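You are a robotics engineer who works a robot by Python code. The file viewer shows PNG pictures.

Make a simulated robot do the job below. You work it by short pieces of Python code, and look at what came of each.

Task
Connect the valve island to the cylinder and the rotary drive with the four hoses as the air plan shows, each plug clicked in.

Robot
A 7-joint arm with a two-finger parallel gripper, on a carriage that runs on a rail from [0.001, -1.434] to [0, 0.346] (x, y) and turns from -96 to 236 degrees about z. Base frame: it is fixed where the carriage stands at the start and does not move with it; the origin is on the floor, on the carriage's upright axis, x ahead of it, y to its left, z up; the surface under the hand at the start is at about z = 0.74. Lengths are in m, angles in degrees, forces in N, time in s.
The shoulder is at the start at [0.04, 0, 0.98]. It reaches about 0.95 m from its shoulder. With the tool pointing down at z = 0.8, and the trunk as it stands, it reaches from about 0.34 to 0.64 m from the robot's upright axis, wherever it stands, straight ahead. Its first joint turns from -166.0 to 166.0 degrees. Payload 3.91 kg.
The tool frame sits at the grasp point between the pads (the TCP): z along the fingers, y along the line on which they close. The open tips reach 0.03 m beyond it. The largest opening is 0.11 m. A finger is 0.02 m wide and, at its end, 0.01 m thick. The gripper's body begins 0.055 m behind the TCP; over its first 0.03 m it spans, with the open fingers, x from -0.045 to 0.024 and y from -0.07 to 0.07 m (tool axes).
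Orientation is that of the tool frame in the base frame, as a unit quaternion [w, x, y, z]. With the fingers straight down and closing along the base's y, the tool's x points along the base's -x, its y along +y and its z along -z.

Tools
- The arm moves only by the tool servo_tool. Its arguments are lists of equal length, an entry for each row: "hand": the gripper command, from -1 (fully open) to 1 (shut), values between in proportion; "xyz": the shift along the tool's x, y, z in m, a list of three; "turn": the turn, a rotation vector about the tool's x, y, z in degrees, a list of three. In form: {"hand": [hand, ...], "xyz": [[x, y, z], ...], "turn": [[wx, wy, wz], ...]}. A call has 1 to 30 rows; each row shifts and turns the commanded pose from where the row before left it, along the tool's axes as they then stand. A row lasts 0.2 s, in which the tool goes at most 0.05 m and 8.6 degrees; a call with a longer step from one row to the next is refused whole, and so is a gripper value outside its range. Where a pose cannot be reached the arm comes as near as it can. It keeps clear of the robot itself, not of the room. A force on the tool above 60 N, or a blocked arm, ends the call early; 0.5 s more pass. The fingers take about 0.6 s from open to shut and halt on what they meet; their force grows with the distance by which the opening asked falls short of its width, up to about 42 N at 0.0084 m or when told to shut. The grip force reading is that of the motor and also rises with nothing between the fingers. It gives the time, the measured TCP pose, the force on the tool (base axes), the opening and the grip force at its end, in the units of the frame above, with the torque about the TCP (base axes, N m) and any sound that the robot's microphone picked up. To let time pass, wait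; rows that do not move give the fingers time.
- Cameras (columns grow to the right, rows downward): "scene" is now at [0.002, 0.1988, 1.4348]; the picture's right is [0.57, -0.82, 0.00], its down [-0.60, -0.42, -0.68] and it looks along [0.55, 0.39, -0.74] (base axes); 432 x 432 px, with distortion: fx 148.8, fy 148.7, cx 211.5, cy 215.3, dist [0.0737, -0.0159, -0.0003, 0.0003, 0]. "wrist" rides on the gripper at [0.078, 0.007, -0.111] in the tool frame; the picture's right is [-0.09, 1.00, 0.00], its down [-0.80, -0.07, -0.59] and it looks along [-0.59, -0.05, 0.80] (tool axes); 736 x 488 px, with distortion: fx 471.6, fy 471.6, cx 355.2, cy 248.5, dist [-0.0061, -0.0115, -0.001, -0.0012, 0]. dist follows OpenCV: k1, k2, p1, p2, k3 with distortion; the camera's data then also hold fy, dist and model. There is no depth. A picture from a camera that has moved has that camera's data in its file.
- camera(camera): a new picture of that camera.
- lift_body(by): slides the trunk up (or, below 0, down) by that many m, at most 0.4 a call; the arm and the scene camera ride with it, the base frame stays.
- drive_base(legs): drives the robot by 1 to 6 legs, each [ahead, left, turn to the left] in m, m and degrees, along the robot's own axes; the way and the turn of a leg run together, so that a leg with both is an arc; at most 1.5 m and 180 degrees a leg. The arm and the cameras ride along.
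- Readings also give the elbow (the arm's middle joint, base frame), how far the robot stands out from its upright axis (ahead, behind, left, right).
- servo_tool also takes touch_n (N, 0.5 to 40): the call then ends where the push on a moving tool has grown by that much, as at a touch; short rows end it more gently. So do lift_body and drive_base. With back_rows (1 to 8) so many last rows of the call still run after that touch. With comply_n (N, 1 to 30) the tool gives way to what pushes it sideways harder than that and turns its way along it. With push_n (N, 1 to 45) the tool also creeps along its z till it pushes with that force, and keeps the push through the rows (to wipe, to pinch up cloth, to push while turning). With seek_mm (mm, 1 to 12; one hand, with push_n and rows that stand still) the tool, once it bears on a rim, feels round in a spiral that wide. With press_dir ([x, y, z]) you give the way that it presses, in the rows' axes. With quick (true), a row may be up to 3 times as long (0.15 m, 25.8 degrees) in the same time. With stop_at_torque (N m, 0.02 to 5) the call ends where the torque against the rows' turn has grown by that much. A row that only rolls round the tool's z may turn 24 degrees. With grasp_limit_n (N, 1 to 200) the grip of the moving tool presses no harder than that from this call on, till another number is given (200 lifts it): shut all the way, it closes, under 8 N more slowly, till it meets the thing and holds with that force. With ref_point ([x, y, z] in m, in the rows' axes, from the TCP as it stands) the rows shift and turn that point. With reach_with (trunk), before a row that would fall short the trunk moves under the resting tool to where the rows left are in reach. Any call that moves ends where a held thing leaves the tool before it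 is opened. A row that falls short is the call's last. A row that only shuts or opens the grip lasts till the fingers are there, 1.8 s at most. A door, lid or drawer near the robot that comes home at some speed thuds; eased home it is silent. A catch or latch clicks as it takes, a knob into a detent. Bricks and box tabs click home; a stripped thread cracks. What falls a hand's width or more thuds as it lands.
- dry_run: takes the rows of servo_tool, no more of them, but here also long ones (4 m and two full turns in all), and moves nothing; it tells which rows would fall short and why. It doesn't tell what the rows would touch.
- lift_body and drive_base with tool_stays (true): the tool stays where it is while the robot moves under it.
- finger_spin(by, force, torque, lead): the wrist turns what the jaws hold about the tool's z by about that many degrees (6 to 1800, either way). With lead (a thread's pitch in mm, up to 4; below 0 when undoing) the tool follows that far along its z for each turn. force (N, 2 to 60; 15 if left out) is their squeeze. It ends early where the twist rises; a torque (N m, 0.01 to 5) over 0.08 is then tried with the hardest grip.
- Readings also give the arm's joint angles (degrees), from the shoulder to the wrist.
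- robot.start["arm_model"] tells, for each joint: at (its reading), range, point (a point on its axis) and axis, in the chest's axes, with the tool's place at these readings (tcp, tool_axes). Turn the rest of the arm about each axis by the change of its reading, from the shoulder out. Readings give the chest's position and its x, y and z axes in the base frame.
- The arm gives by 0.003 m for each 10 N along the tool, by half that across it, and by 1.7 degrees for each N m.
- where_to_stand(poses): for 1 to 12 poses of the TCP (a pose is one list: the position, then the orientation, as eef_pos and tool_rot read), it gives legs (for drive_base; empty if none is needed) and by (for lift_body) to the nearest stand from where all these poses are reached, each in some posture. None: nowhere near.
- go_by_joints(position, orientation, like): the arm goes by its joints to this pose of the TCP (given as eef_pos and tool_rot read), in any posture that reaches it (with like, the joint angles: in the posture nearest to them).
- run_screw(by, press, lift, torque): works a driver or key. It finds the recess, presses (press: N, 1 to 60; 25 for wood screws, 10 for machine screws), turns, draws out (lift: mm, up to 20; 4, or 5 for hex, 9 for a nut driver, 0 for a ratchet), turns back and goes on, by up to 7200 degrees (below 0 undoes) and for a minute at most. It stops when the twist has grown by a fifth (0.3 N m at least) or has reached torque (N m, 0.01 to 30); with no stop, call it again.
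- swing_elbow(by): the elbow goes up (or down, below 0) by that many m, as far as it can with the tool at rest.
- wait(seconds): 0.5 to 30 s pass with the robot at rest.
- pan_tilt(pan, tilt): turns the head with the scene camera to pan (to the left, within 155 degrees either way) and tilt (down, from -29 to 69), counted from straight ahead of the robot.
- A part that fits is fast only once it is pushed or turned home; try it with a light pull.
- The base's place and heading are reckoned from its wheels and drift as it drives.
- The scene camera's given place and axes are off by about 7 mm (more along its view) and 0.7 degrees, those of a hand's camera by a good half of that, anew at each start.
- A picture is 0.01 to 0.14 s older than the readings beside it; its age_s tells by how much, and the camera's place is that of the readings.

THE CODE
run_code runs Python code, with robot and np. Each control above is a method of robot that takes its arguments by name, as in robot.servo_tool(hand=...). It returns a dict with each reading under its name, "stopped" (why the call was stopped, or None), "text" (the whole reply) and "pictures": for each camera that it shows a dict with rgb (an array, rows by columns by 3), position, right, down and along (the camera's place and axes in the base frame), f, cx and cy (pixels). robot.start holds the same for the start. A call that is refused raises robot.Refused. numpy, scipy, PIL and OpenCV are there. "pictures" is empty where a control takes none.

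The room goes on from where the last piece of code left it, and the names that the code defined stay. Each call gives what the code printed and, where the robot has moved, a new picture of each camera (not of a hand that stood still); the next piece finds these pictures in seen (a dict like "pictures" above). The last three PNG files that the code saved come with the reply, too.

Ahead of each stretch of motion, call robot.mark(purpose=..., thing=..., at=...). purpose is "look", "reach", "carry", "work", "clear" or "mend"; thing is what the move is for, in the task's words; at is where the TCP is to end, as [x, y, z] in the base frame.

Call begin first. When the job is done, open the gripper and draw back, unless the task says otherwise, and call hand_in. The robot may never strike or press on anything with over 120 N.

Request:
begin()

```text
The code runs in /workdir/runs/start0.
time_s: 0.0
eef_pos: [0.4764, 0.2906, 1.0707]
tool_rot: [0.001, -0.001, 1.0, -0.001]
wrist_force: [0.1, -0.6, 0.6]
ft_torque: [-0.01, 0.01, -0.02]
finger_gap: 0.1102
grip_force: 0.0
joint angles: [-24.5, 20.4, 12.2, 83.7, -4.3, 76.4, 37.0]
elbow: [0.1879, 0.0756, 1.3225]
trunk travel left (down, up): [-0.425, 0.165]
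robot x, y, heading: [-0.0002, -0.0022, -0.4]
stands out: [0.531, 0.209, 0.556, 1.644]
chest position: [-0.0002, -0.0004, 0.9794]
chest axes: [[1.0, 0.0, 0.0], [0.0, 1.0, 0.0], [0.0, 0.0, 1.0]]
head pan, tilt: [35.1, 47.3]
at 0 s; pictures: scene, wrist
```

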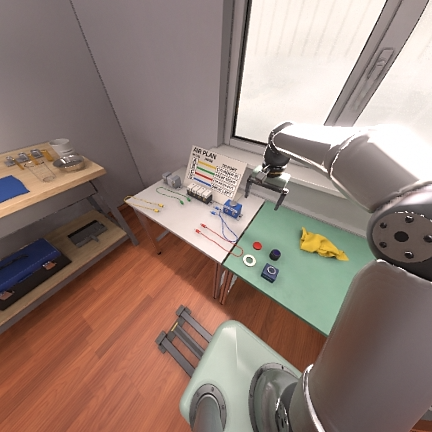

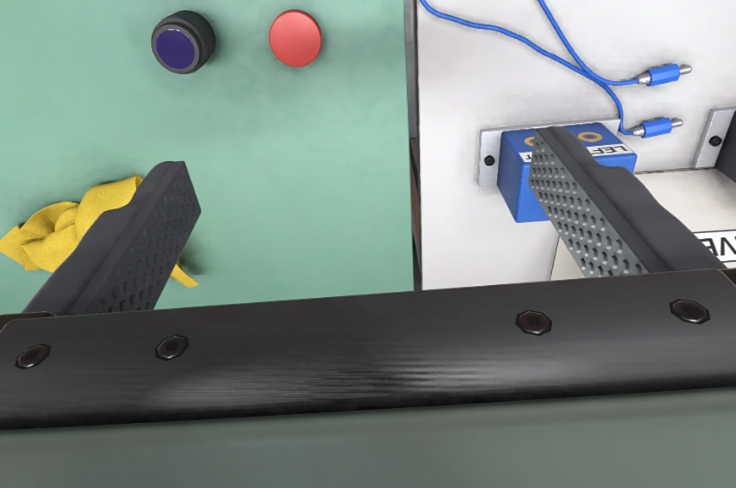

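```python
from PIL import Image
import cv2, json
s=robot.start
print({k:v for k,v in s.items() if k not in('pictures','text')})
for k,p in s['pictures'].items():
    print(k,{a:b for a,b in p.items() if a!='rgb'})
im=s['pictures']['scene']['rgb']
Image.fromarray(im[130:290,115:295]).resize((1260,1120),Image.BICUBIC).save('a.png')
```

```text
{'stopped': None, 'time_s': 0.0, 'eef_pos': [0.4764, 0.2906, 1.0707], 'tool_rot': [0.001, -0.001, 1.0, -0.001], 'wrist_force': [0.1, -0.6, 0.6], 'ft_torque': [-0.01, 0.01, -0.02], 'finger_gap': 0.1102, 'grip_force': 0.0, 'joint angles': [-24.5, 20.4, 12.2, 83.7, -4.3, 76.4, 37.0], 'elbow': [0.1879, 0.0756, 1.3225], 'trunk travel left (down, up)': [-0.425, 0.165], 'robot x, y, heading': [-0.0002, -0.0022, -0.4], 'stands out': [0.531, 0.209, 0.556, 1.644], 'chest position': [-0.0002, -0.0004, 0.9794], 'chest axes': [[1.0, 0.0, 0.0], [0.0, 1.0, 0.0], [0.0, 0.0, 1.0]], 'head pan, tilt': [35.1, 47.3], 'arm_model': {'at': [-24.52, 20.37, 12.18, 83.69, -4.34, 76.38, 36.99], 'range': [[-164.0, 164.0], [-84.0, 118.0], [-147.0, 147.0], [2.0, 147.0], [-164.0, 164.0], [-115.0, 115.0], [-172.0, 172.0]], 'point': [[0.04, 0.0, -0.16], [0.04, 0.0, 0.0], [0.0761, 0.0165, 0.1069], [0.1885, 0.0765, 0.3434], [0.2868, 0.1469, 0.3529], [0.4769, 0.2901, 0.2953], [0.4769, 0.2901, 0.2253]], 'axis': [[0.0, 0.0, -1.0], [-0.415, 0.9098, 0.0], [0.3167, 0.1445, 0.9375], [-0.5857, 0.8072, 0.0734], [0.7764, 0.5847, -0.2352], [-0.6016, 0.7988, -0.0002], [0.0003, 0.0, -1.0]], 'slides': [False, False, False, False, False, False, False], 'tcp': [0.4769, 0.2901, 0.0903], 'tool_axes': [[-1.0, 0.0001, -0.0003], [0.0001, 1.0, 0.0], [0.0003, 0.0, -1.0]]}}
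scene {'position': array([0.002 , 0.1988, 1.4348]), 'right': array([ 0.575 , -0.8182,  0.    ]), 'down': array([-0.6017, -0.4228, -0.6777]), 'along': array([ 0.5545,  0.3896, -0.7354]), 'f': 148.8, 'cx': 211.5, 'cy': 215.3, 'fy': 148.7, 'dist': array([ 0.0737, -0.0159, -0.0003,  0.0003,  0.    ]), 'model': 'radial', 'age_s': 0.049}
wrist {'position': array([0.3981, 0.2964, 1.1805]), 'right': array([8.740e-02, 9.962e-01, 8.000e-04]), 'down': array([ 0.8013, -0.0707,  0.5941]), 'along': array([ 0.5919, -0.0513, -0.8044]), 'f': 471.6, 'cx': 355.2, 'cy': 248.5, 'fy': 471.6, 'dist': array([-0.0061, -0.0115, -0.001 , -0.0012,  0.    ]), 'model': 'radial', 'age_s': 0.043}
at 0 s; pictures: a.png
```

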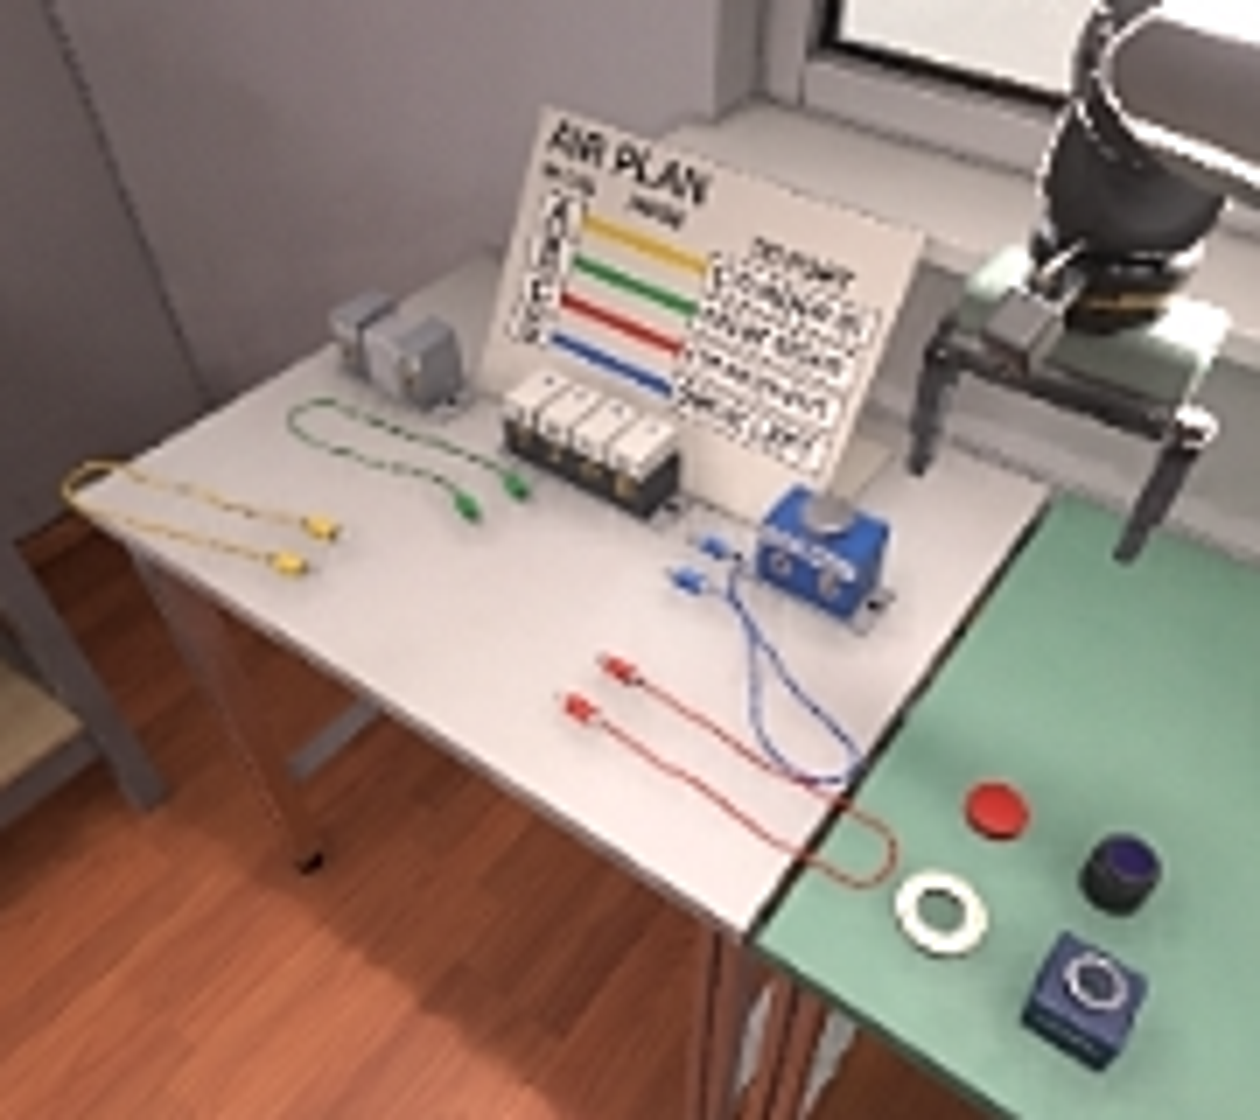

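```python
from scipy.spatial.transform import Rotation as Rot
np.set_printoptions(precision=4,suppress=True,linewidth=160)
def Kof(p): return np.array([[p['f'],0,p['cx']],[0,p.get('fy',p['f']),p['cy']],[0,0,1.]])
def Rc(p): return np.stack([p['right'],p['down'],p['along']],1)
def ray(p,uv):
    n=cv2.undistortPoints(np.array([[uv]],float),Kof(p),np.array(p['dist'],float))[0,0]
    d=Rc(p)@np.array([n[0],n[1],1.]); return np.array(p['position']),d/np.linalg.norm(d)
def onz(p,uv,z=0.74):
    o,d=ray(p,uv); return o+d*(z-o[2])/d[2]
def proj(p,X):
    X=np.atleast_2d(np.array(X,float)); Y=(X-p['position'])@Rc(p)
    return cv2.projectPoints(Y,np.zeros(3),np.zeros(3),Kof(p),np.array(p['dist'],float))[0][:,0]
def tri(obs):
    A=np.zeros((3,3));b=np.zeros(3)
    for p,uv in obs:
        o,d=ray(p,uv);M=np.eye(3)-np.outer(d,d);A+=M;b+=M@o
    X=np.linalg.solve(A,b)
    return X,[np.round(proj(p,X)[0]-uv,1) for p,uv in obs]
S0=s['pictures']['scene'];W0=s['pictures']['wrist']
def z7(u,v): return (115+(u+.5)/7-.5,130+(v+.5)/7-.5)
for n,uv,z in [('y1',(320,527),.748),('y2',(287,565),.748),('g1',(515,485),.748),('g2',(467,508),.748),('b1',(715,547),.748),('b2',(688,580),.748),('r1',(620,670),.748),('r2',(580,708),.748),
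 ('isl_fl',(505,447),.74),('isl_fr',(648,520),.74),('isl_br',(680,490),.74),('drv_fl',(755,575),.74),('drv_fr',(848,620),.74),('cyl',(420,410),.74),('cyl2',(345,372),.74),
 ('tab_fl',(75,497),.74),('tab_fr',(750,935),.74),('tab_br',(1052,487),.74),('tab_bl',(490,250),.74),('plan_l',(480,380),.74),('yloop',(65,490),.74),('gloop',(290,410),.74),('rloop',(890,870),.74),('bloop',(850,775),.74)]:
    print(n,onz(S0,z7(*uv),z))
print(tri([(S0,z7(715,547)),(W0,(657,127))]))
print(tri([(S0,z7(688,580)),(W0,(664,74))]))
print(tri([(S0,z7(997,808)),(W0,(295,39))]))
print(tri([(S0,z7(877,604)),(W0,(489,160))]))
print(tri([(S0,z7(782,562)),(W0,(590,137))]))
Image.fromarray(W0['rgb'][0:300,400:736]).resize((1344,1200),Image.BICUBIC).save('a.png')
```

```text
y1 [0.4013 0.8956 0.748 ]
y2 [0.3494 0.8813 0.748 ]
g1 [0.5538 0.7854 0.748 ]
g2 [0.5013 0.801  0.748 ]
b1 [0.5952 0.5736 0.748 ]
b2 [0.5453 0.5699 0.748 ]
r1 [0.4258 0.5569 0.748 ]
r2 [0.3753 0.5595 0.748 ]
isl_fl [0.5997 0.8404 0.74  ]
isl_fr [0.5958 0.6524 0.74  ]
isl_br [0.6498 0.6521 0.74  ]
drv_fl [0.5926 0.5271 0.74  ]
drv_fr [0.5929 0.4297 0.74  ]
cyl [0.594  0.9566 0.74  ]
cyl2 [0.5956 1.0732 0.74  ]
tab_fl [0.2995 1.1265 0.74  ]
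tab_fr [0.2951 0.344  0.74  ]
tab_br [0.8654 0.3505 0.74  ]
tab_bl [0.8903 1.1214 0.74  ]
plan_l [0.6723 0.9411 0.74  ]
yloop [0.3002 1.1432 0.74  ]
gloop [0.5132 1.0686 0.74  ]
rloop [0.3957 0.2873 0.74  ]
bloop [0.4506 0.35   0.74  ]
(array([0.6005, 0.5766, 0.7413]), [array([0.1, 0.1]), array([0.7, 0.2])])
(array([0.5496, 0.5711, 0.7407]), [array([0.2, 0.3]), array([2.9, 0.7])])
(array([0.4877, 0.2408, 0.7453]), [array([0.9, 0.1]), array([ 4.5, -2.8])])
(array([0.6192, 0.4142, 0.7461]), [array([0.2, 0.1]), array([ 1.6, -0.1])])
(array([0.5906, 0.4981, 0.7737]), [array([0.2, 0.2]), array([2.1, 0.4])])
at 0 s; pictures: a.png
```

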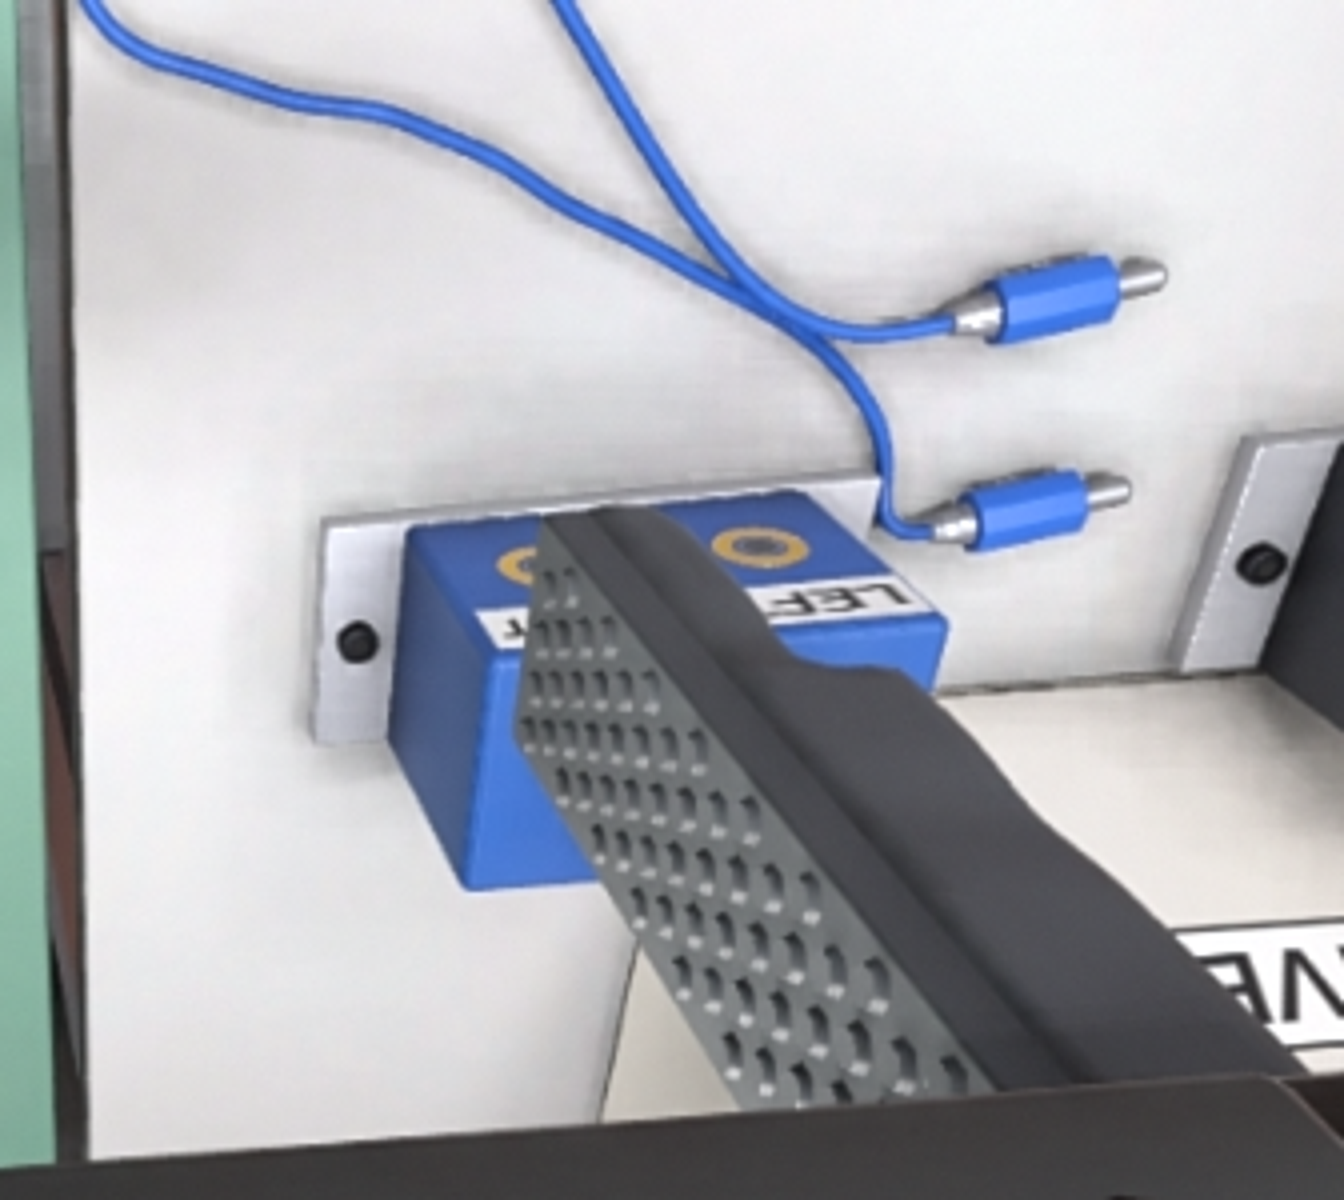

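```python
def onx(p,uv,x):
    o,d=ray(p,uv); return o+d*(x-o[0])/d[0]
for n,uv in [('cylA',(410,367)),('cylB',(350,345)),('i1',(522,432)),('i2',(557,450)),('i3',(590,468)),('i4',(624,484)),('dl',(782,562)),('dr',(830,585))]:
    print(n,onx(S0,z7(*uv),0.593))
def q2R(q): return Rot.from_quat([q[1],q[2],q[3],q[0]]).as_matrix()
def R2q(R):
    q=Rot.from_matrix(R).as_quat(); return [float(q[3]),float(q[0]),float(q[1]),float(q[2])]
R0=np.diag([-1.,1,-1])
def Rz(a): return Rot.from_euler('z',a,degrees=True).as_matrix()
def Ry(a): return Rot.from_euler('y',a,degrees=True).as_matrix()
def Rx(a): return Rot.from_euler('x',a,degrees=True).as_matrix()
def ori(yaw=0,pitch=0,roll=0):
    # yaw: nose heading; pitch: fingers lean toward nose; roll: about the plug axis (fingers lean to the left)
    return Rz(yaw)@Rx(roll)@Ry(-pitch)@R0
print(ori(0,30,35)[:,2])
def pose(P,R,d=0.023): 
    return [float(v) for v in (np.array(P)-d*R[:,2])]+R2q(R)
for P,o in [((.57,1.05,.775),(0,0,0)),((.57,1.05,.775),(0,30,0)),((.57,1.05,.775),(0,30,35)),((.57,1.05,.775),(0,45,20)),((.57,1.05,.775),(0,0,50)),((.57,.98,.775),(0,0,0)),((.57,.98,.775),(0,30,0)),((.57,.98,.775),(0,30,20)),((.57,.98,.775),(0,0,35)),((.57,.82,.775),(0,0,0)),((.57,.82,.775),(0,20,0)),((.554,.785,.745),(-90,0,0)),((.40,.896,.745),(-90,0,0)),((.35,.88,.745),(-90,30,0))]:
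    r=robot.where_to_stand(poses=[pose(P,ori(*o))])
    print(P,o,r.get('text') if isinstance(r,dict) else r)
```

```text
cylA [0.593  0.9554 0.796 ]
cylB [0.593  1.0466 0.7868]
i1 [0.593  0.8054 0.7799]
i2 [0.593  0.7605 0.7781]
i3 [0.593  0.7193 0.7752]
i4 [0.593  0.6779 0.7754]
dl [0.593  0.5009 0.7719]
dr [0.593  0.4519 0.7717]
[ 0.5     0.4967 -0.7094]
(0.57, 1.05, 0.775) (0, 0, 0) legs: None
by: None
(0.57, 1.05, 0.775) (0, 30, 0) legs: None
by: None
(0.57, 1.05, 0.775) (0, 30, 35) legs: [[-0.0002, 0.3501, 0.0], [0.0, 0.0, 60.0]]
by: 0.0
(0.57, 1.05, 0.775) (0, 45, 20) legs: None
by: None
(0.57, 1.05, 0.775) (0, 0, 50) legs: None
by: None
(0.57, 0.98, 0.775) (0, 0, 0) legs: None
by: None
(0.57, 0.98, 0.775) (0, 30, 0) legs: None
by: None
(0.57, 0.98, 0.775) (0, 30, 20) legs: [[-0.0002, 0.3501, 0.0]]
by: 0.0
(0.57, 0.98, 0.775) (0, 0, 35) legs: None
by: None
(0.57, 0.82, 0.775) (0, 0, 0) legs: [[-0.0002, 0.3501, 0.0], [0.0, 0.0, 15.0]]
by: 0.0
(0.57, 0.82, 0.775) (0, 20, 0) legs: [[-0.0002, 0.3501, 0.0]]
by: 0.0
(0.554, 0.785, 0.745) (-90, 0, 0) legs: [[-0.0002, 0.3501, 0.0]]
by: 0.0
(0.4, 0.896, 0.745) (-90, 0, 0) legs: [[-0.0002, 0.3501, 0.0]]
by: 0.0
(0.35, 0.88, 0.745) (-90, 30, 0) legs: [[-0.0002, 0.3501, 0.0], [0.0, 0.0, 30.0]]
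by: 0.0
at 0 s; pictures: scene, wrist
```

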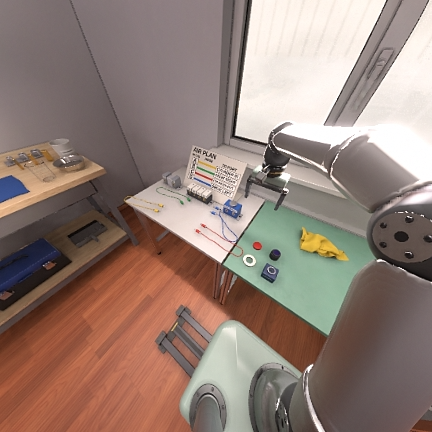

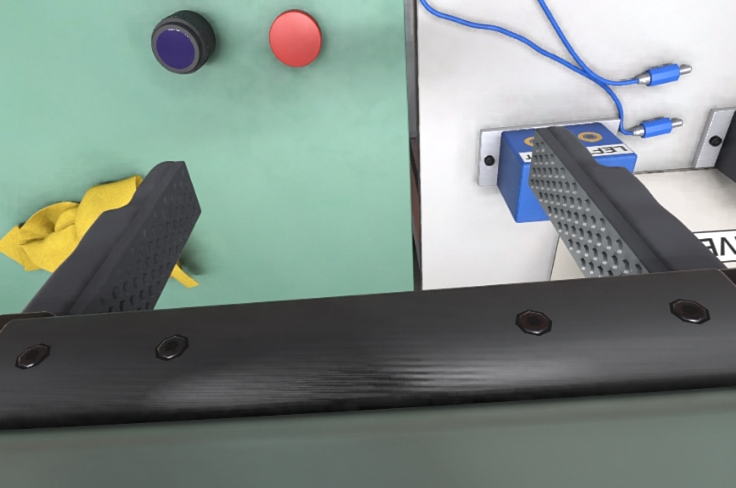

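```python
def ony(p,uv,y):
    o,d=ray(p,uv); return o+d*(y-o[1])/d[1]
print('plan top',ony(S0,z7(543,105),0.941))
robot.mark(purpose='reach',thing='hoses and valve island',at=[0.476,0.637,1.07])
r=robot.drive_base(legs=[[0,0.348,0]])
print(r['text'])
```

```text
plan top [0.8195 0.941  0.9861]
time_s: 2.4
eef_pos: [0.4769, 0.6292, 1.0703]
tool_rot: [0.001, 0.003, 1.0, 0.0]
wrist_force: [0.1, -0.1, 0.2]
ft_torque: [0.0, 0.02, -0.02]
finger_gap: 0.1102
grip_force: 0.0
joint angles: [-24.5, 20.4, 12.2, 83.7, -4.3, 76.4, 37.0]
elbow: [0.1886, 0.4176, 1.3222]
trunk travel left (down, up): [-0.425, 0.165]
robot x, y, heading: [0.0001, 0.3397, -0.6]
stands out: [0.531, 0.209, 0.36, 1.987]
chest position: [0.0006, 0.3419, 0.9794]
chest axes: [[1.0, -0.0049, 0.0], [0.0049, 1.0, -0.0001], [0.0, 0.0001, 1.0]]
head pan, tilt: [35.1, 47.3]
at 2 s; pictures: scene, wrist
```

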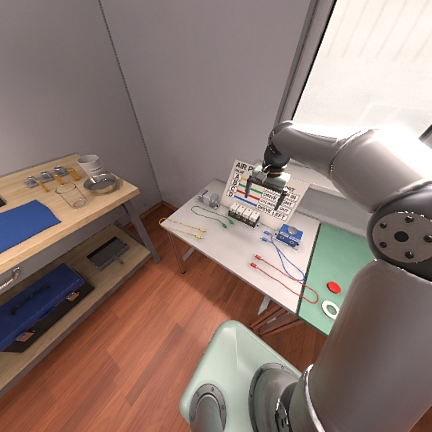

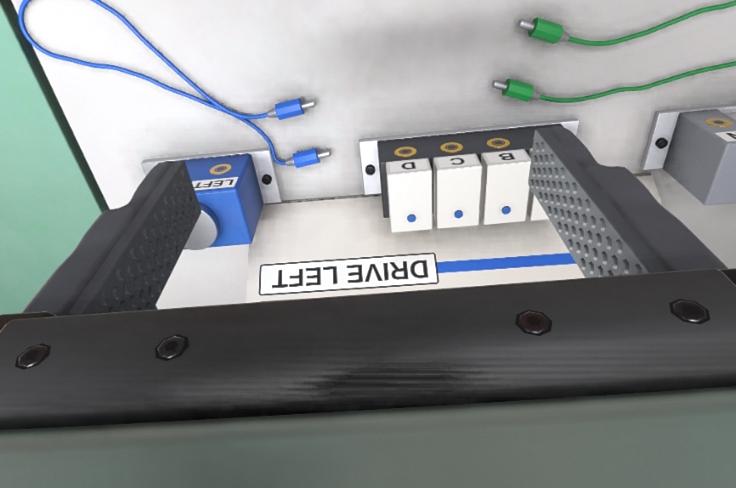

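```python
S1=seen['scene'];W1=seen['wrist']
for k,p in seen.items(): print(k,{a:b for a,b in p.items() if a!='rgb'})
def crop(p,u0,v0,u1,v1,k,name,rot=False,grid=True):
    from PIL import ImageDraw
    im=Image.fromarray(p['rgb'][v0:v1,u0:u1]).resize(((u1-u0)*k,(v1-v0)*k),Image.BICUBIC)
    if grid:
        d=ImageDraw.Draw(im); st=10 if k>=6 else 20
        for u in range((u0//st+1)*st,u1,st):
            x=(u-u0+.5)*k; d.line([(x,0),(x,8)],fill=(255,0,255)); d.text((x+2,8),str(u),fill=(255,0,255))
        for v in range((v0//st+1)*st,v1,st):
            y=(v-v0+.5)*k; d.line([(0,y),(8,y)],fill=(255,0,255)); d.text((10,y-5),str(v),fill=(255,0,255))
    if rot: im=im.rotate(180)
    im.save(name)
# mean of several scene pictures
ims=[robot.camera(camera='scene')['pictures']['scene']['rgb'].astype(float) for i in range(4)]
S1m=dict(S1);S1m['rgb']=np.mean(ims,0).astype(np.uint8)
crop(S1m,150,150,330,310,8,'a.png')
crop(W1,180,0,560,240,4,'b.png')
crop(W1,480,0,736,240,5,'c.png')
```

```text
scene {'position': array([0.0028, 0.541 , 1.4348]), 'right': array([ 0.5709, -0.821 ,  0.    ]), 'down': array([-0.6037, -0.4199, -0.6776]), 'along': array([ 0.5563,  0.3869, -0.7354]), 'f': 148.8, 'cx': 211.5, 'cy': 215.3, 'fy': 148.7, 'dist': array([ 0.0737, -0.0159, -0.0003,  0.0003,  0.    ]), 'model': 'radial', 'age_s': 0.027}
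wrist {'position': array([0.4011, 0.6382, 1.1811]), 'right': array([0.0931, 0.9957, 0.0008]), 'down': array([ 0.8   , -0.0752,  0.5953]), 'along': array([ 0.5928, -0.0547, -0.8035]), 'f': 471.6, 'cx': 355.2, 'cy': 248.5, 'fy': 471.6, 'dist': array([-0.0061, -0.0115, -0.001 , -0.0012,  0.    ]), 'model': 'radial', 'age_s': 0.021}
at 2 s; pictures: a.png, b.png, c.png
```

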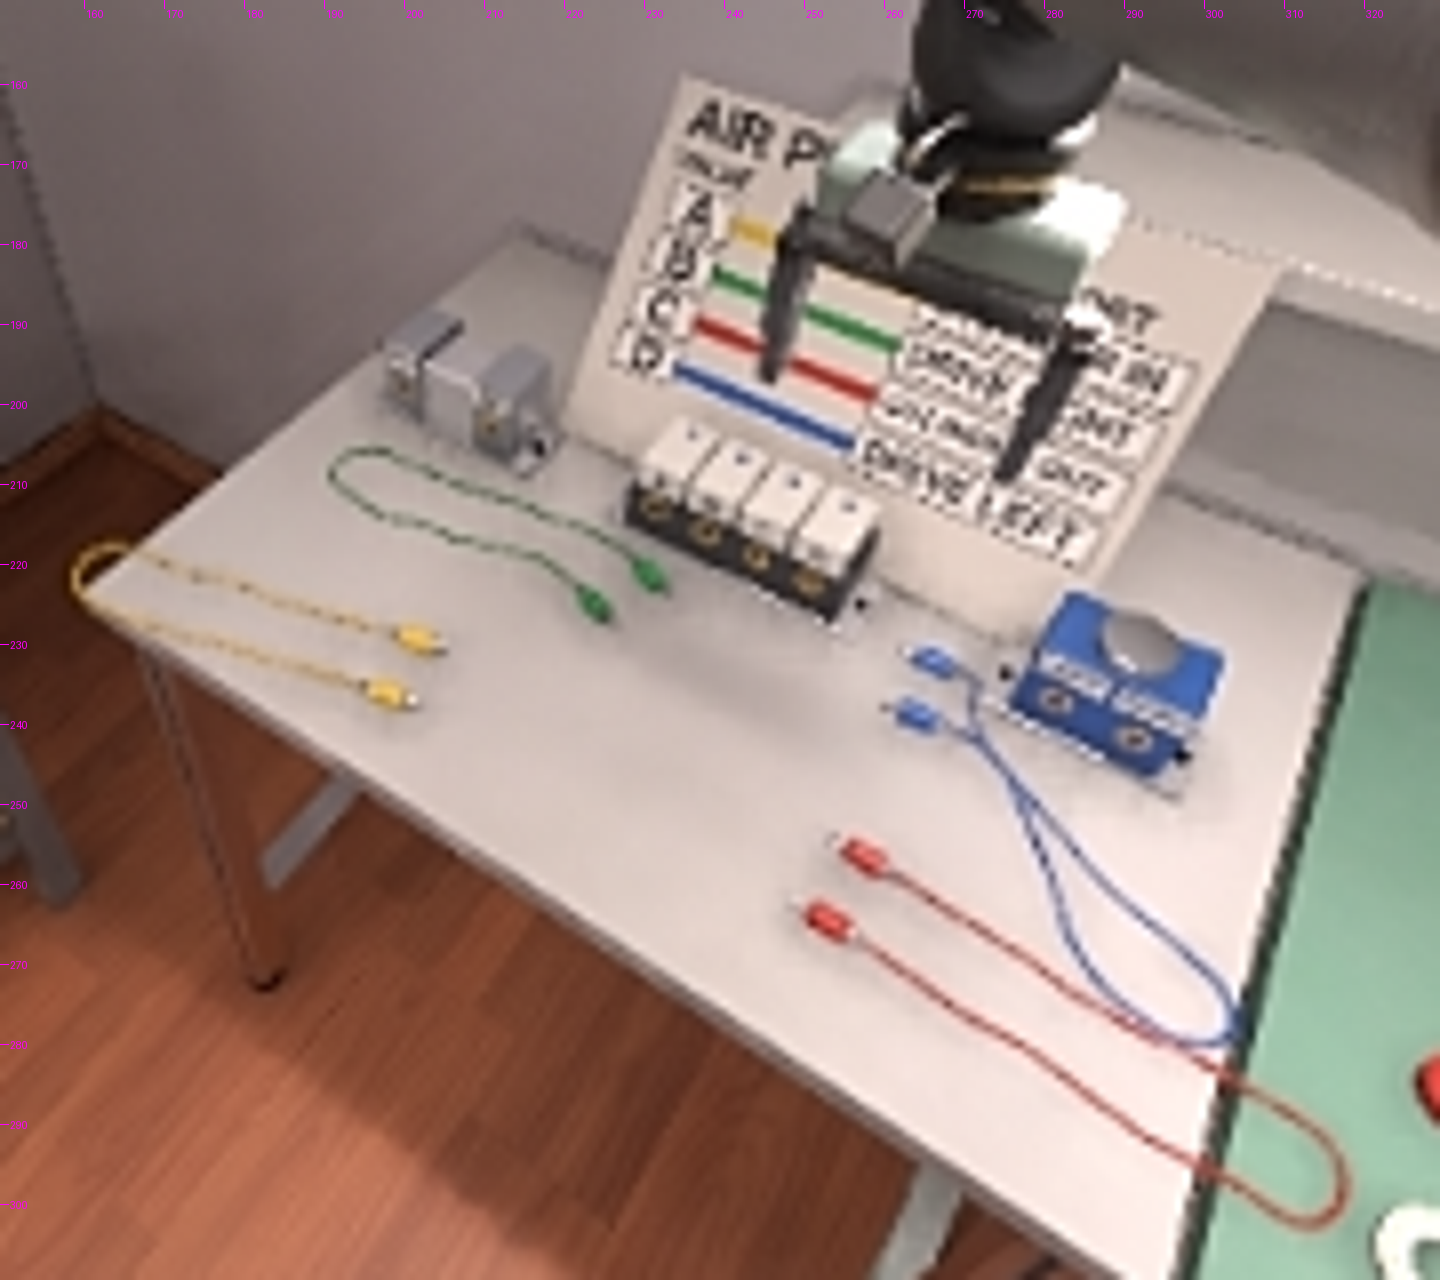

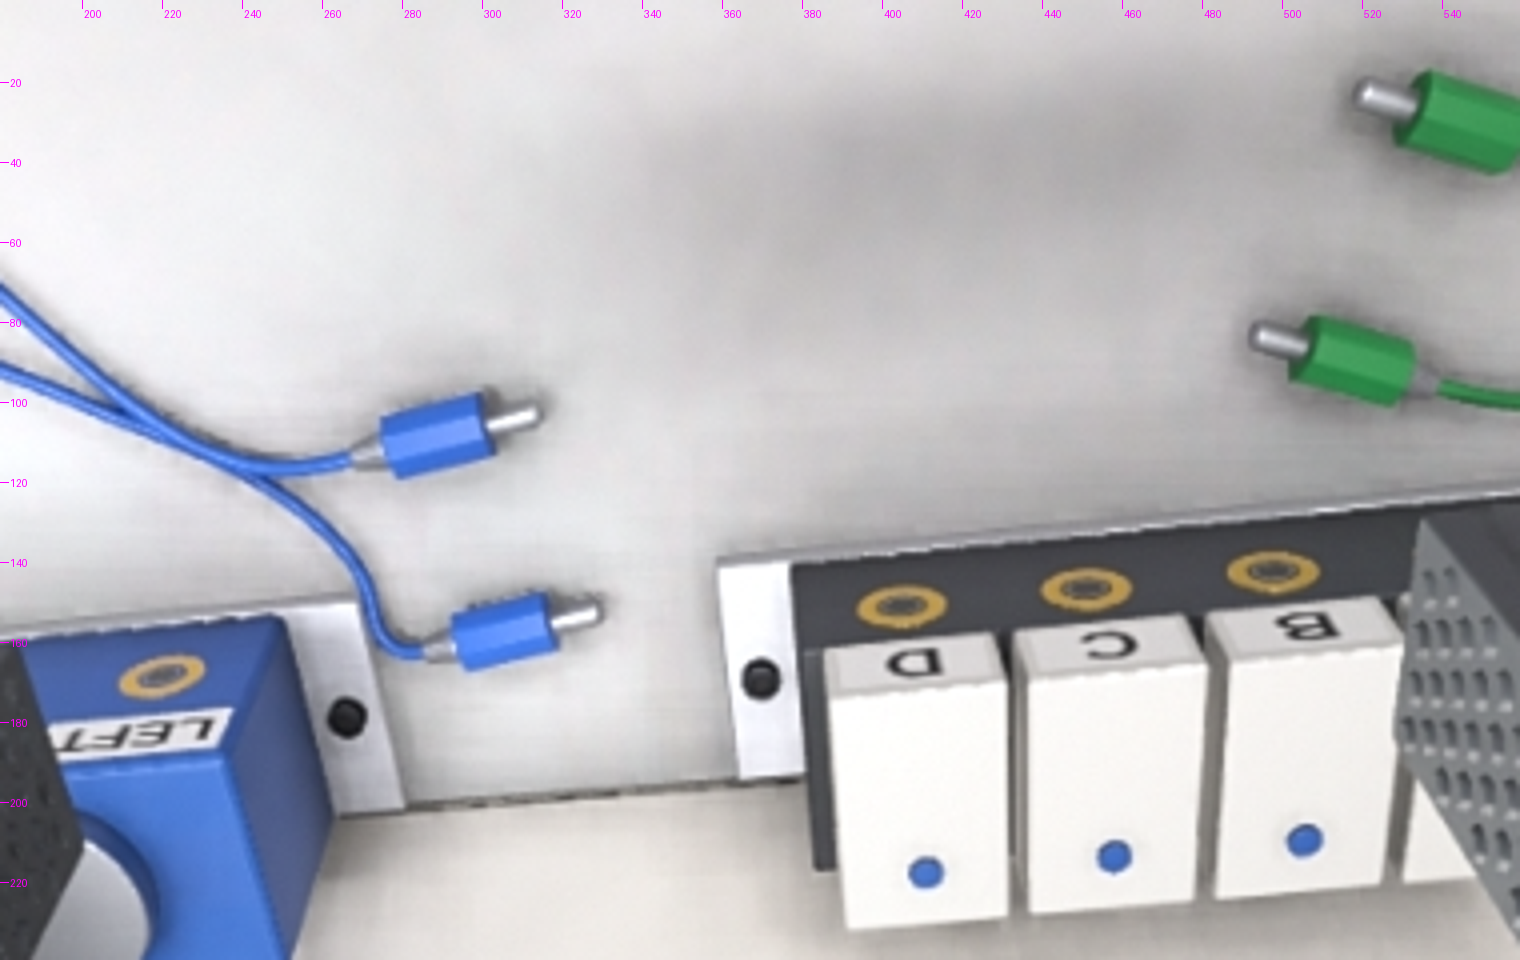

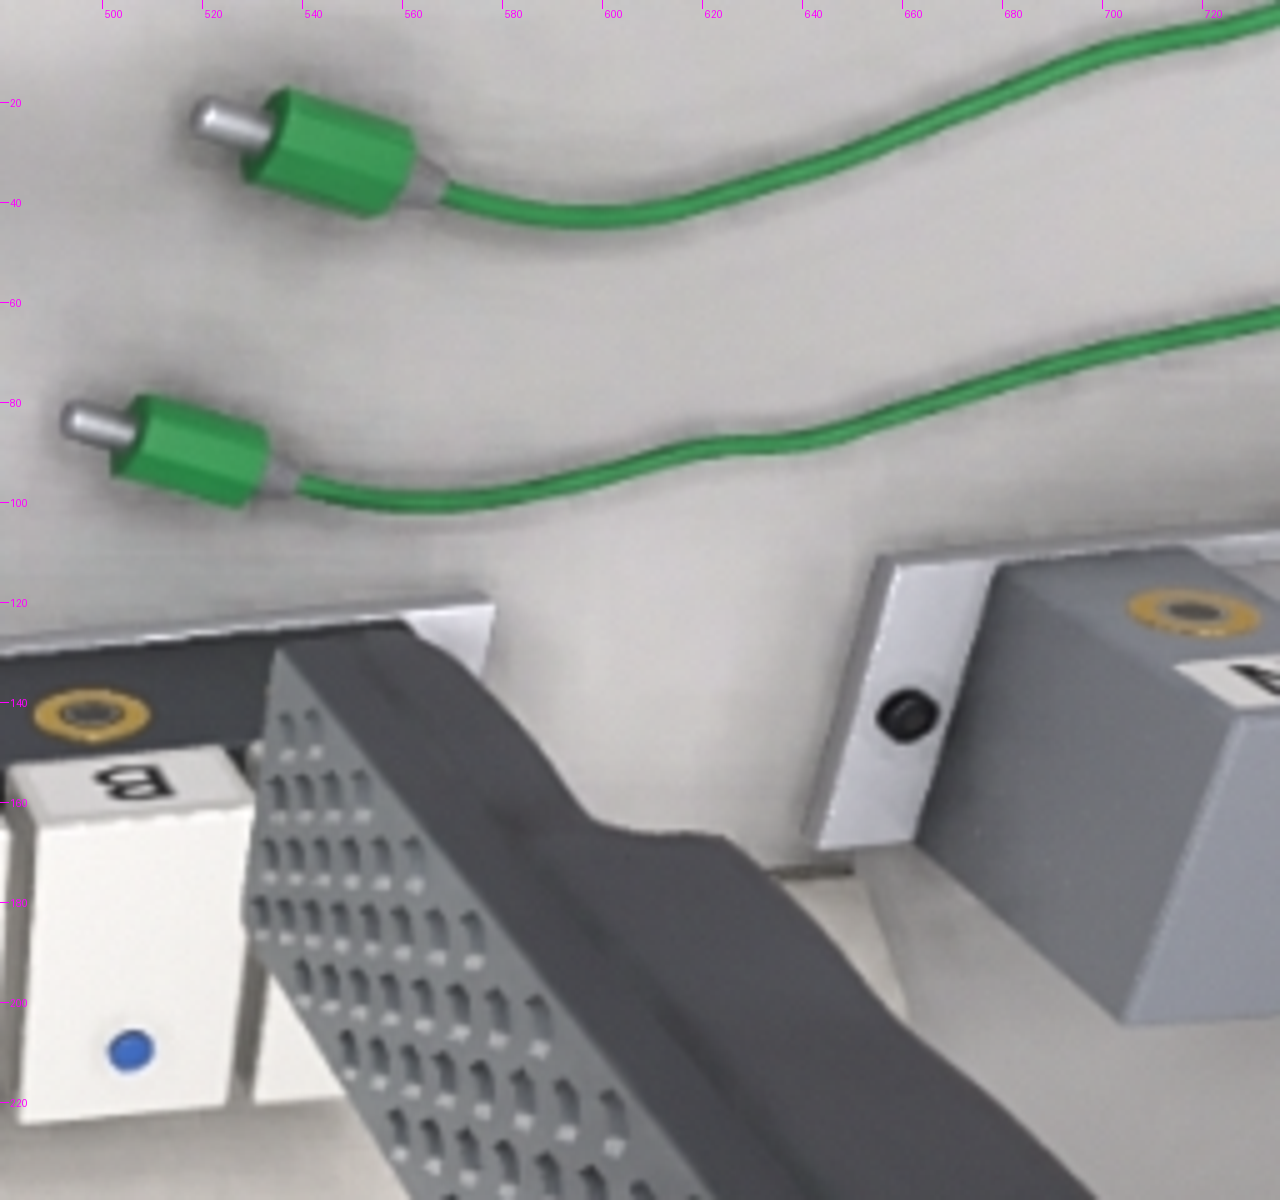

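```python
def cz(u,v,u0,v0,k): return (u0+(u+.5)/k-.5,v0+(v+.5)/k-.5)
a0=lambda u,v: cz(u,v,400,0,4); b1=lambda u,v: cz(u,v,180,0,4); c1=lambda u,v: cz(u,v,480,0,5); s1=lambda u,v: cz(u,v,150,150,8)
print('drvL',tri([(W0,a0(761,546)),(W1,b1(162,677))]))
print('screw',tri([(W0,a0(1261,564)),(W1,b1(761,679))]))
print('plate corner',tri([(W0,a0(1243,436)),(W1,b1(719,566))]))
print('plate corner2',tri([(W0,a0(880,478)),(W1,b1(358,600))]))
print('b1 tip',tri([(W0,a0(1130,488)),(W1,b1(603,609))]),'tail',tri([(W0,a0(935,531)),(W1,b1(425,654))]))
print('b2 tip',tri([(W0,a0(1166,272)),(W1,b1(542,412))]),'tail',tri([(W0,a0(952,324)),(W1,b1(352,460))]))
for n,w,sc in [('D',b1(902,606),s1(808,581)),('C',b1(1086,589),s1(756,554)),('B',b1(1273,571),s1(706,530)),('IN',c1(1195,611),s1(490,423)),('L',b1(162,677),s1(1056,700))]:
    print(n,tri([(W1,w),(S1,sc)]),onx(W1,w,0.593),onx(S1,sc,0.593))
print('OUT',onx(S1,s1(405,382),0.593),'A',onx(S1,s1(657,506),0.593),'R',onx(S1,s1(1132,739),0.593))
for n,uv in [('g1tip',b1(1250,336)),('g1tail',b1(1440,388)),('g2tip',b1(1354,93)),('g2tail',c1(443,192))]:
    print(n,onz(W1,uv,0.745))
am=s['arm_model']
P_=np.array(am['point']);A_=np.array(am['axis']);A_/=np.linalg.norm(A_,axis=1)[:,None];Q0=np.array(am['at']);RG=np.array(am['range'])
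def fk(q,all=False):
    T=np.eye(4);pts=[]
    for i in range(7):
        pts.append(T[:3,:3]@P_[i]+T[:3,3])
        R=Rot.from_rotvec(A_[i]*np.radians(q[i]-Q0[i])).as_matrix();M=np.eye(4);M[:3,:3]=R;M[:3,3]=P_[i]-R@P_[i];T=T@M
    p=T[:3,:3]@np.array(am['tcp'])+T[:3,3];R=T[:3,:3]@np.array(am['tool_axes']).T
    return (p,R,np.array(pts)) if all else (p,R)
print(fk(np.zeros(7),True))
```

```text
drvL (array([0.5894, 0.4934, 0.7797]), [array([-0. ,  3.2]), array([-0.4, -3. ])])
screw (array([0.6183, 0.6329, 0.7501]), [array([-0.1,  2.8]), array([-0.2, -2.7])])
plate corner (array([0.5902, 0.6247, 0.74  ]), [array([-0.2,  4.1]), array([-0.3, -3.9])])
plate corner2 (array([0.5897, 0.535 , 0.7459]), [array([-0.1,  2.7]), array([-0.3, -2.6])])
b1 tip (array([0.5967, 0.5954, 0.7478]), [array([-0.1,  2.9]), array([-0.3, -2.8])]) tail (array([0.6034, 0.5498, 0.7497]), [array([-0.1,  3.2]), array([-0.3, -3. ])])
b2 tip (array([0.5458, 0.5874, 0.7479]), [array([-0.4,  3.8]), array([-0.4, -3.6])]) tail (array([0.5532, 0.5414, 0.7485]), [array([-0.2,  3.3]), array([-0.4, -3.1])])
D (array([0.5968, 0.6715, 0.7642]), [array([ 3.6, -1.5]), array([0.6, 0.1])]) [0.593  0.6673 0.7748] [0.593  0.6744 0.767 ]
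C (array([0.5961, 0.7142, 0.7664]), [array([ 3.1, -0.7]), array([0.5, 0.2])]) [0.593  0.71   0.7741] [0.593  0.7163 0.7695]
B (array([0.5963, 0.7571, 0.766 ]), [array([ 2.2, -0.2]), array([0.3, 0.2])]) [0.593  0.7531 0.7731] [0.593  0.7578 0.77  ]
IN (array([0.5919, 0.9547, 0.7742]), [array([3.1, 1.3]), array([0.2, 0.4])]) [0.593  0.9556 0.7687] [0.593  0.957  0.7755]
L (array([0.593 , 0.4943, 0.7704]), [array([ 3.7, -4.1]), array([ 1. , -0.3])]) [0.593  0.4927 0.7787] [0.593  0.4978 0.7647]
OUT [0.593  1.0446 0.7764] A [0.593  0.8002 0.7709] R [0.593  0.4492 0.7618]
g1tip [0.5476 0.7509 0.745 ]
g1tail [0.5638 0.7961 0.745 ]
g2tip [0.4978 0.7692 0.745 ]
g2tail [0.5139 0.814  0.745 ]
(array([0.0401, 0.    , 0.9451]), array([[ 1.    , -0.    ,  0.0001],
       [ 0.    ,  1.    ,  0.    ],
       [-0.0001, -0.    ,  1.    ]]), array([[ 0.04  ,  0.    , -0.16  ],
       [ 0.04  ,  0.    ,  0.    ],
       [ 0.04  ,  0.    ,  0.114 ],
       [ 0.0777,  0.    ,  0.38  ],
       [ 0.04  , -0.    ,  0.4953],
       [ 0.04  ,  0.    ,  0.7401],
       [ 0.04  ,  0.    ,  0.8101]]))
at 2 s; pictures: none, as the robot has not moved
```

```python
from scipy.spatial.transform import Slerp
last=r
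def cur(): return np.array(last['eef_pos']),q2R(last['tool_rot'])
def tcp_of(P,R,d=0.024): return np.array(P,float)-d*R[:,2]
def rows_between(poses,p0=None,R_0=None):
    if p0 is None: p0,R_0=cur()
    xyz=[];turn=[]
    for p,R in poses:
        xyz.append([float(v) for v in R_0.T@(p-p0)]);turn.append([float(v) for v in np.degrees(Rot.from_matrix(R_0.T@R).as_rotvec())]);p0,R_0=p,R
    return xyz,turn
def dry(poses):
    xyz,turn=rows_between(poses)
    return robot.dry_run(hand=[-1]*len(xyz),xyz=xyz,turn=turn)
def PP(P,o,d=0.024):
    R=ori(*o);return tcp_of(P,R,d),R
tests={'OUT35_35':[PP((.45,.8,.85),(0,35,10)),PP((.54,1.045,.772),(0,35,35)),PP((.582,1.045,.772),(0,35,35))],
'OUT35_30':[PP((.45,.8,.85),(0,35,10)),PP((.54,1.045,.772),(0,35,30)),PP((.582,1.045,.772),(0,35,30))],
'IN25_20':[PP((.45,.8,.85),(0,25,10)),PP((.54,.956,.772),(0,25,20)),PP((.582,.956,.772),(0,25,20))],
'IN30_12':[PP((.45,.8,.85),(0,25,10)),PP((.54,.956,.772),(0,30,12)),PP((.582,.956,.772),(0,30,12))],
'A':[PP((.54,.8,.85),(0,15,0)),PP((.582,.80,.772),(0,15,0))],
'y1':[PP((.40,.896,.85),(-90,25,0)),PP((.40,.896,.749),(-90,25,0))],
'y2':[PP((.35,.881,.85),(-90,30,0)),PP((.35,.881,.749),(-90,30,0))],
'g1':[PP((.555,.775,.85),(-110,15,0)),PP((.555,.775,.749),(-110,15,0))],
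'r2':[PP((.375,.56,.85),(90,35,0)),PP((.375,.56,.749),(90,35,0))],
'r1':[PP((.426,.56,.85),(90,35,0)),PP((.426,.56,.749),(90,35,0))],
'b1':[PP((.6,.572,.85),(98,10,0)),PP((.6,.572,.749),(98,10,0))],
'R':[PP((.54,.45,.85),(0,15,0)),PP((.582,.45,.772),(0,15,0))]}
for k,v in tests.items():
    print(k,dry(v)['text'])
for n,uv in [('valve top',b1(1205,660)),('drive top',b1(222,757)),('cyl top',c1(1238,718))]: print(n,onx(W1,uv,0.593))
p,R=cur();print(R.T@(W1['position']-p),R.T@Rc(W1))
p,R=np.array(s['eef_pos']),q2R(s['tool_rot']);print(R.T@(W0['position']-p),R.T@Rc(W0))
```

```text
OUT35_35 every row is in reach
OUT35_30 every row is in reach
IN25_20 every row is in reach
IN30_12 every row is in reach
A every row is in reach
y1 would fall short: row 1 (row 1: the arm is stretched; short by 0.005 m and 1.0 degrees; another posture of the arm reaches the last pose; with reach_with the robot looks for a place from which the rows are in reach)
y2 every row is in reach
g1 every row is in reach
r2 every row is in reach
r1 every row is in reach
b1 every row is in reach
R every row is in reach
valve top [0.593  0.7288 0.814 ]
drive top [0.593  0.5158 0.8208]
cyl top [0.593  0.9366 0.812 ]
[ 0.0756  0.0085 -0.111 ] [[-0.0871 -0.8016 -0.5915]
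 [ 0.9962 -0.0704 -0.0511]
 [-0.0006 -0.5937  0.8047]]
[ 0.0781  0.0057 -0.11  ] [[-0.0894 -0.8023 -0.5902]
 [ 0.996  -0.0735 -0.0509]
 [-0.0026 -0.5924  0.8057]]
at 2 s; pictures: scene, wrist
```

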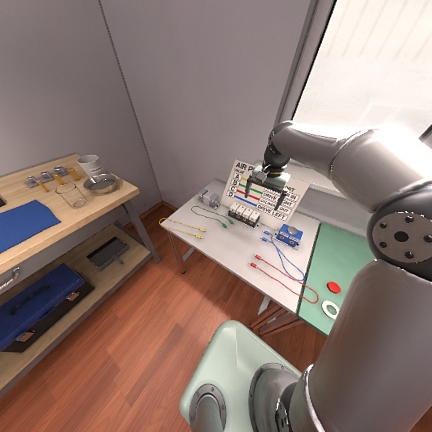

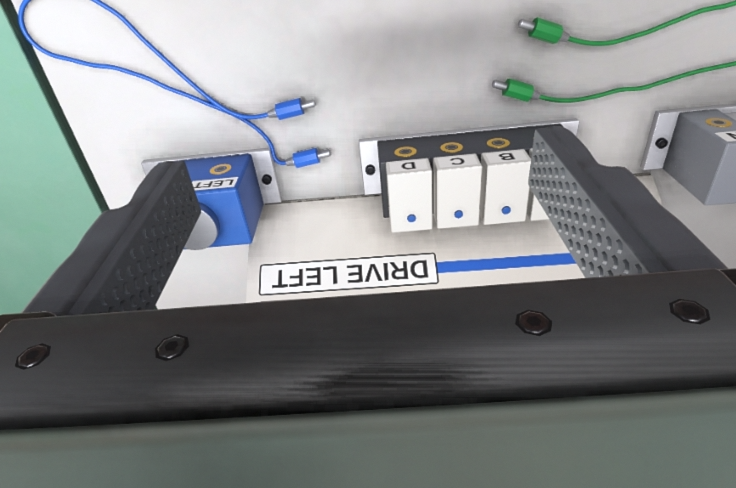

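```python
crop(W0,120,140,220,240,10,'a.png')
crop(W1,500,105,600,205,10,'b.png')
camT=np.array([0.078,0.007,-0.111]); 
U,_,Vt=np.linalg.svd(np.array([[-0.0882,-0.802,-0.5908],[0.9961,-0.072,-0.051],[-0.0016,-0.593,0.8052]]));camR=U@Vt
def camtool(T=None,R=None):
    T=camT if T is None else T;R=camR if R is None else R
    c=dict(W1);c.update(position=T,right=R[:,0],down=R[:,1],along=R[:,2]);return c
print(proj(camtool(),[[.01,.055,.03],[-.01,.055,.03],[.01,-.055,.03],[-.01,-.055,.03],[.01,-.065,.03],[.01,.065,.03]]))
```

```text
[[521.8624 147.1728]
 [514.9381 200.8202]
 [186.8007 174.4322]
 [203.5303 224.4756]
 [157.5378 176.8308]
 [553.3554 144.633 ]]
at 2 s; pictures: a.png, b.png
```

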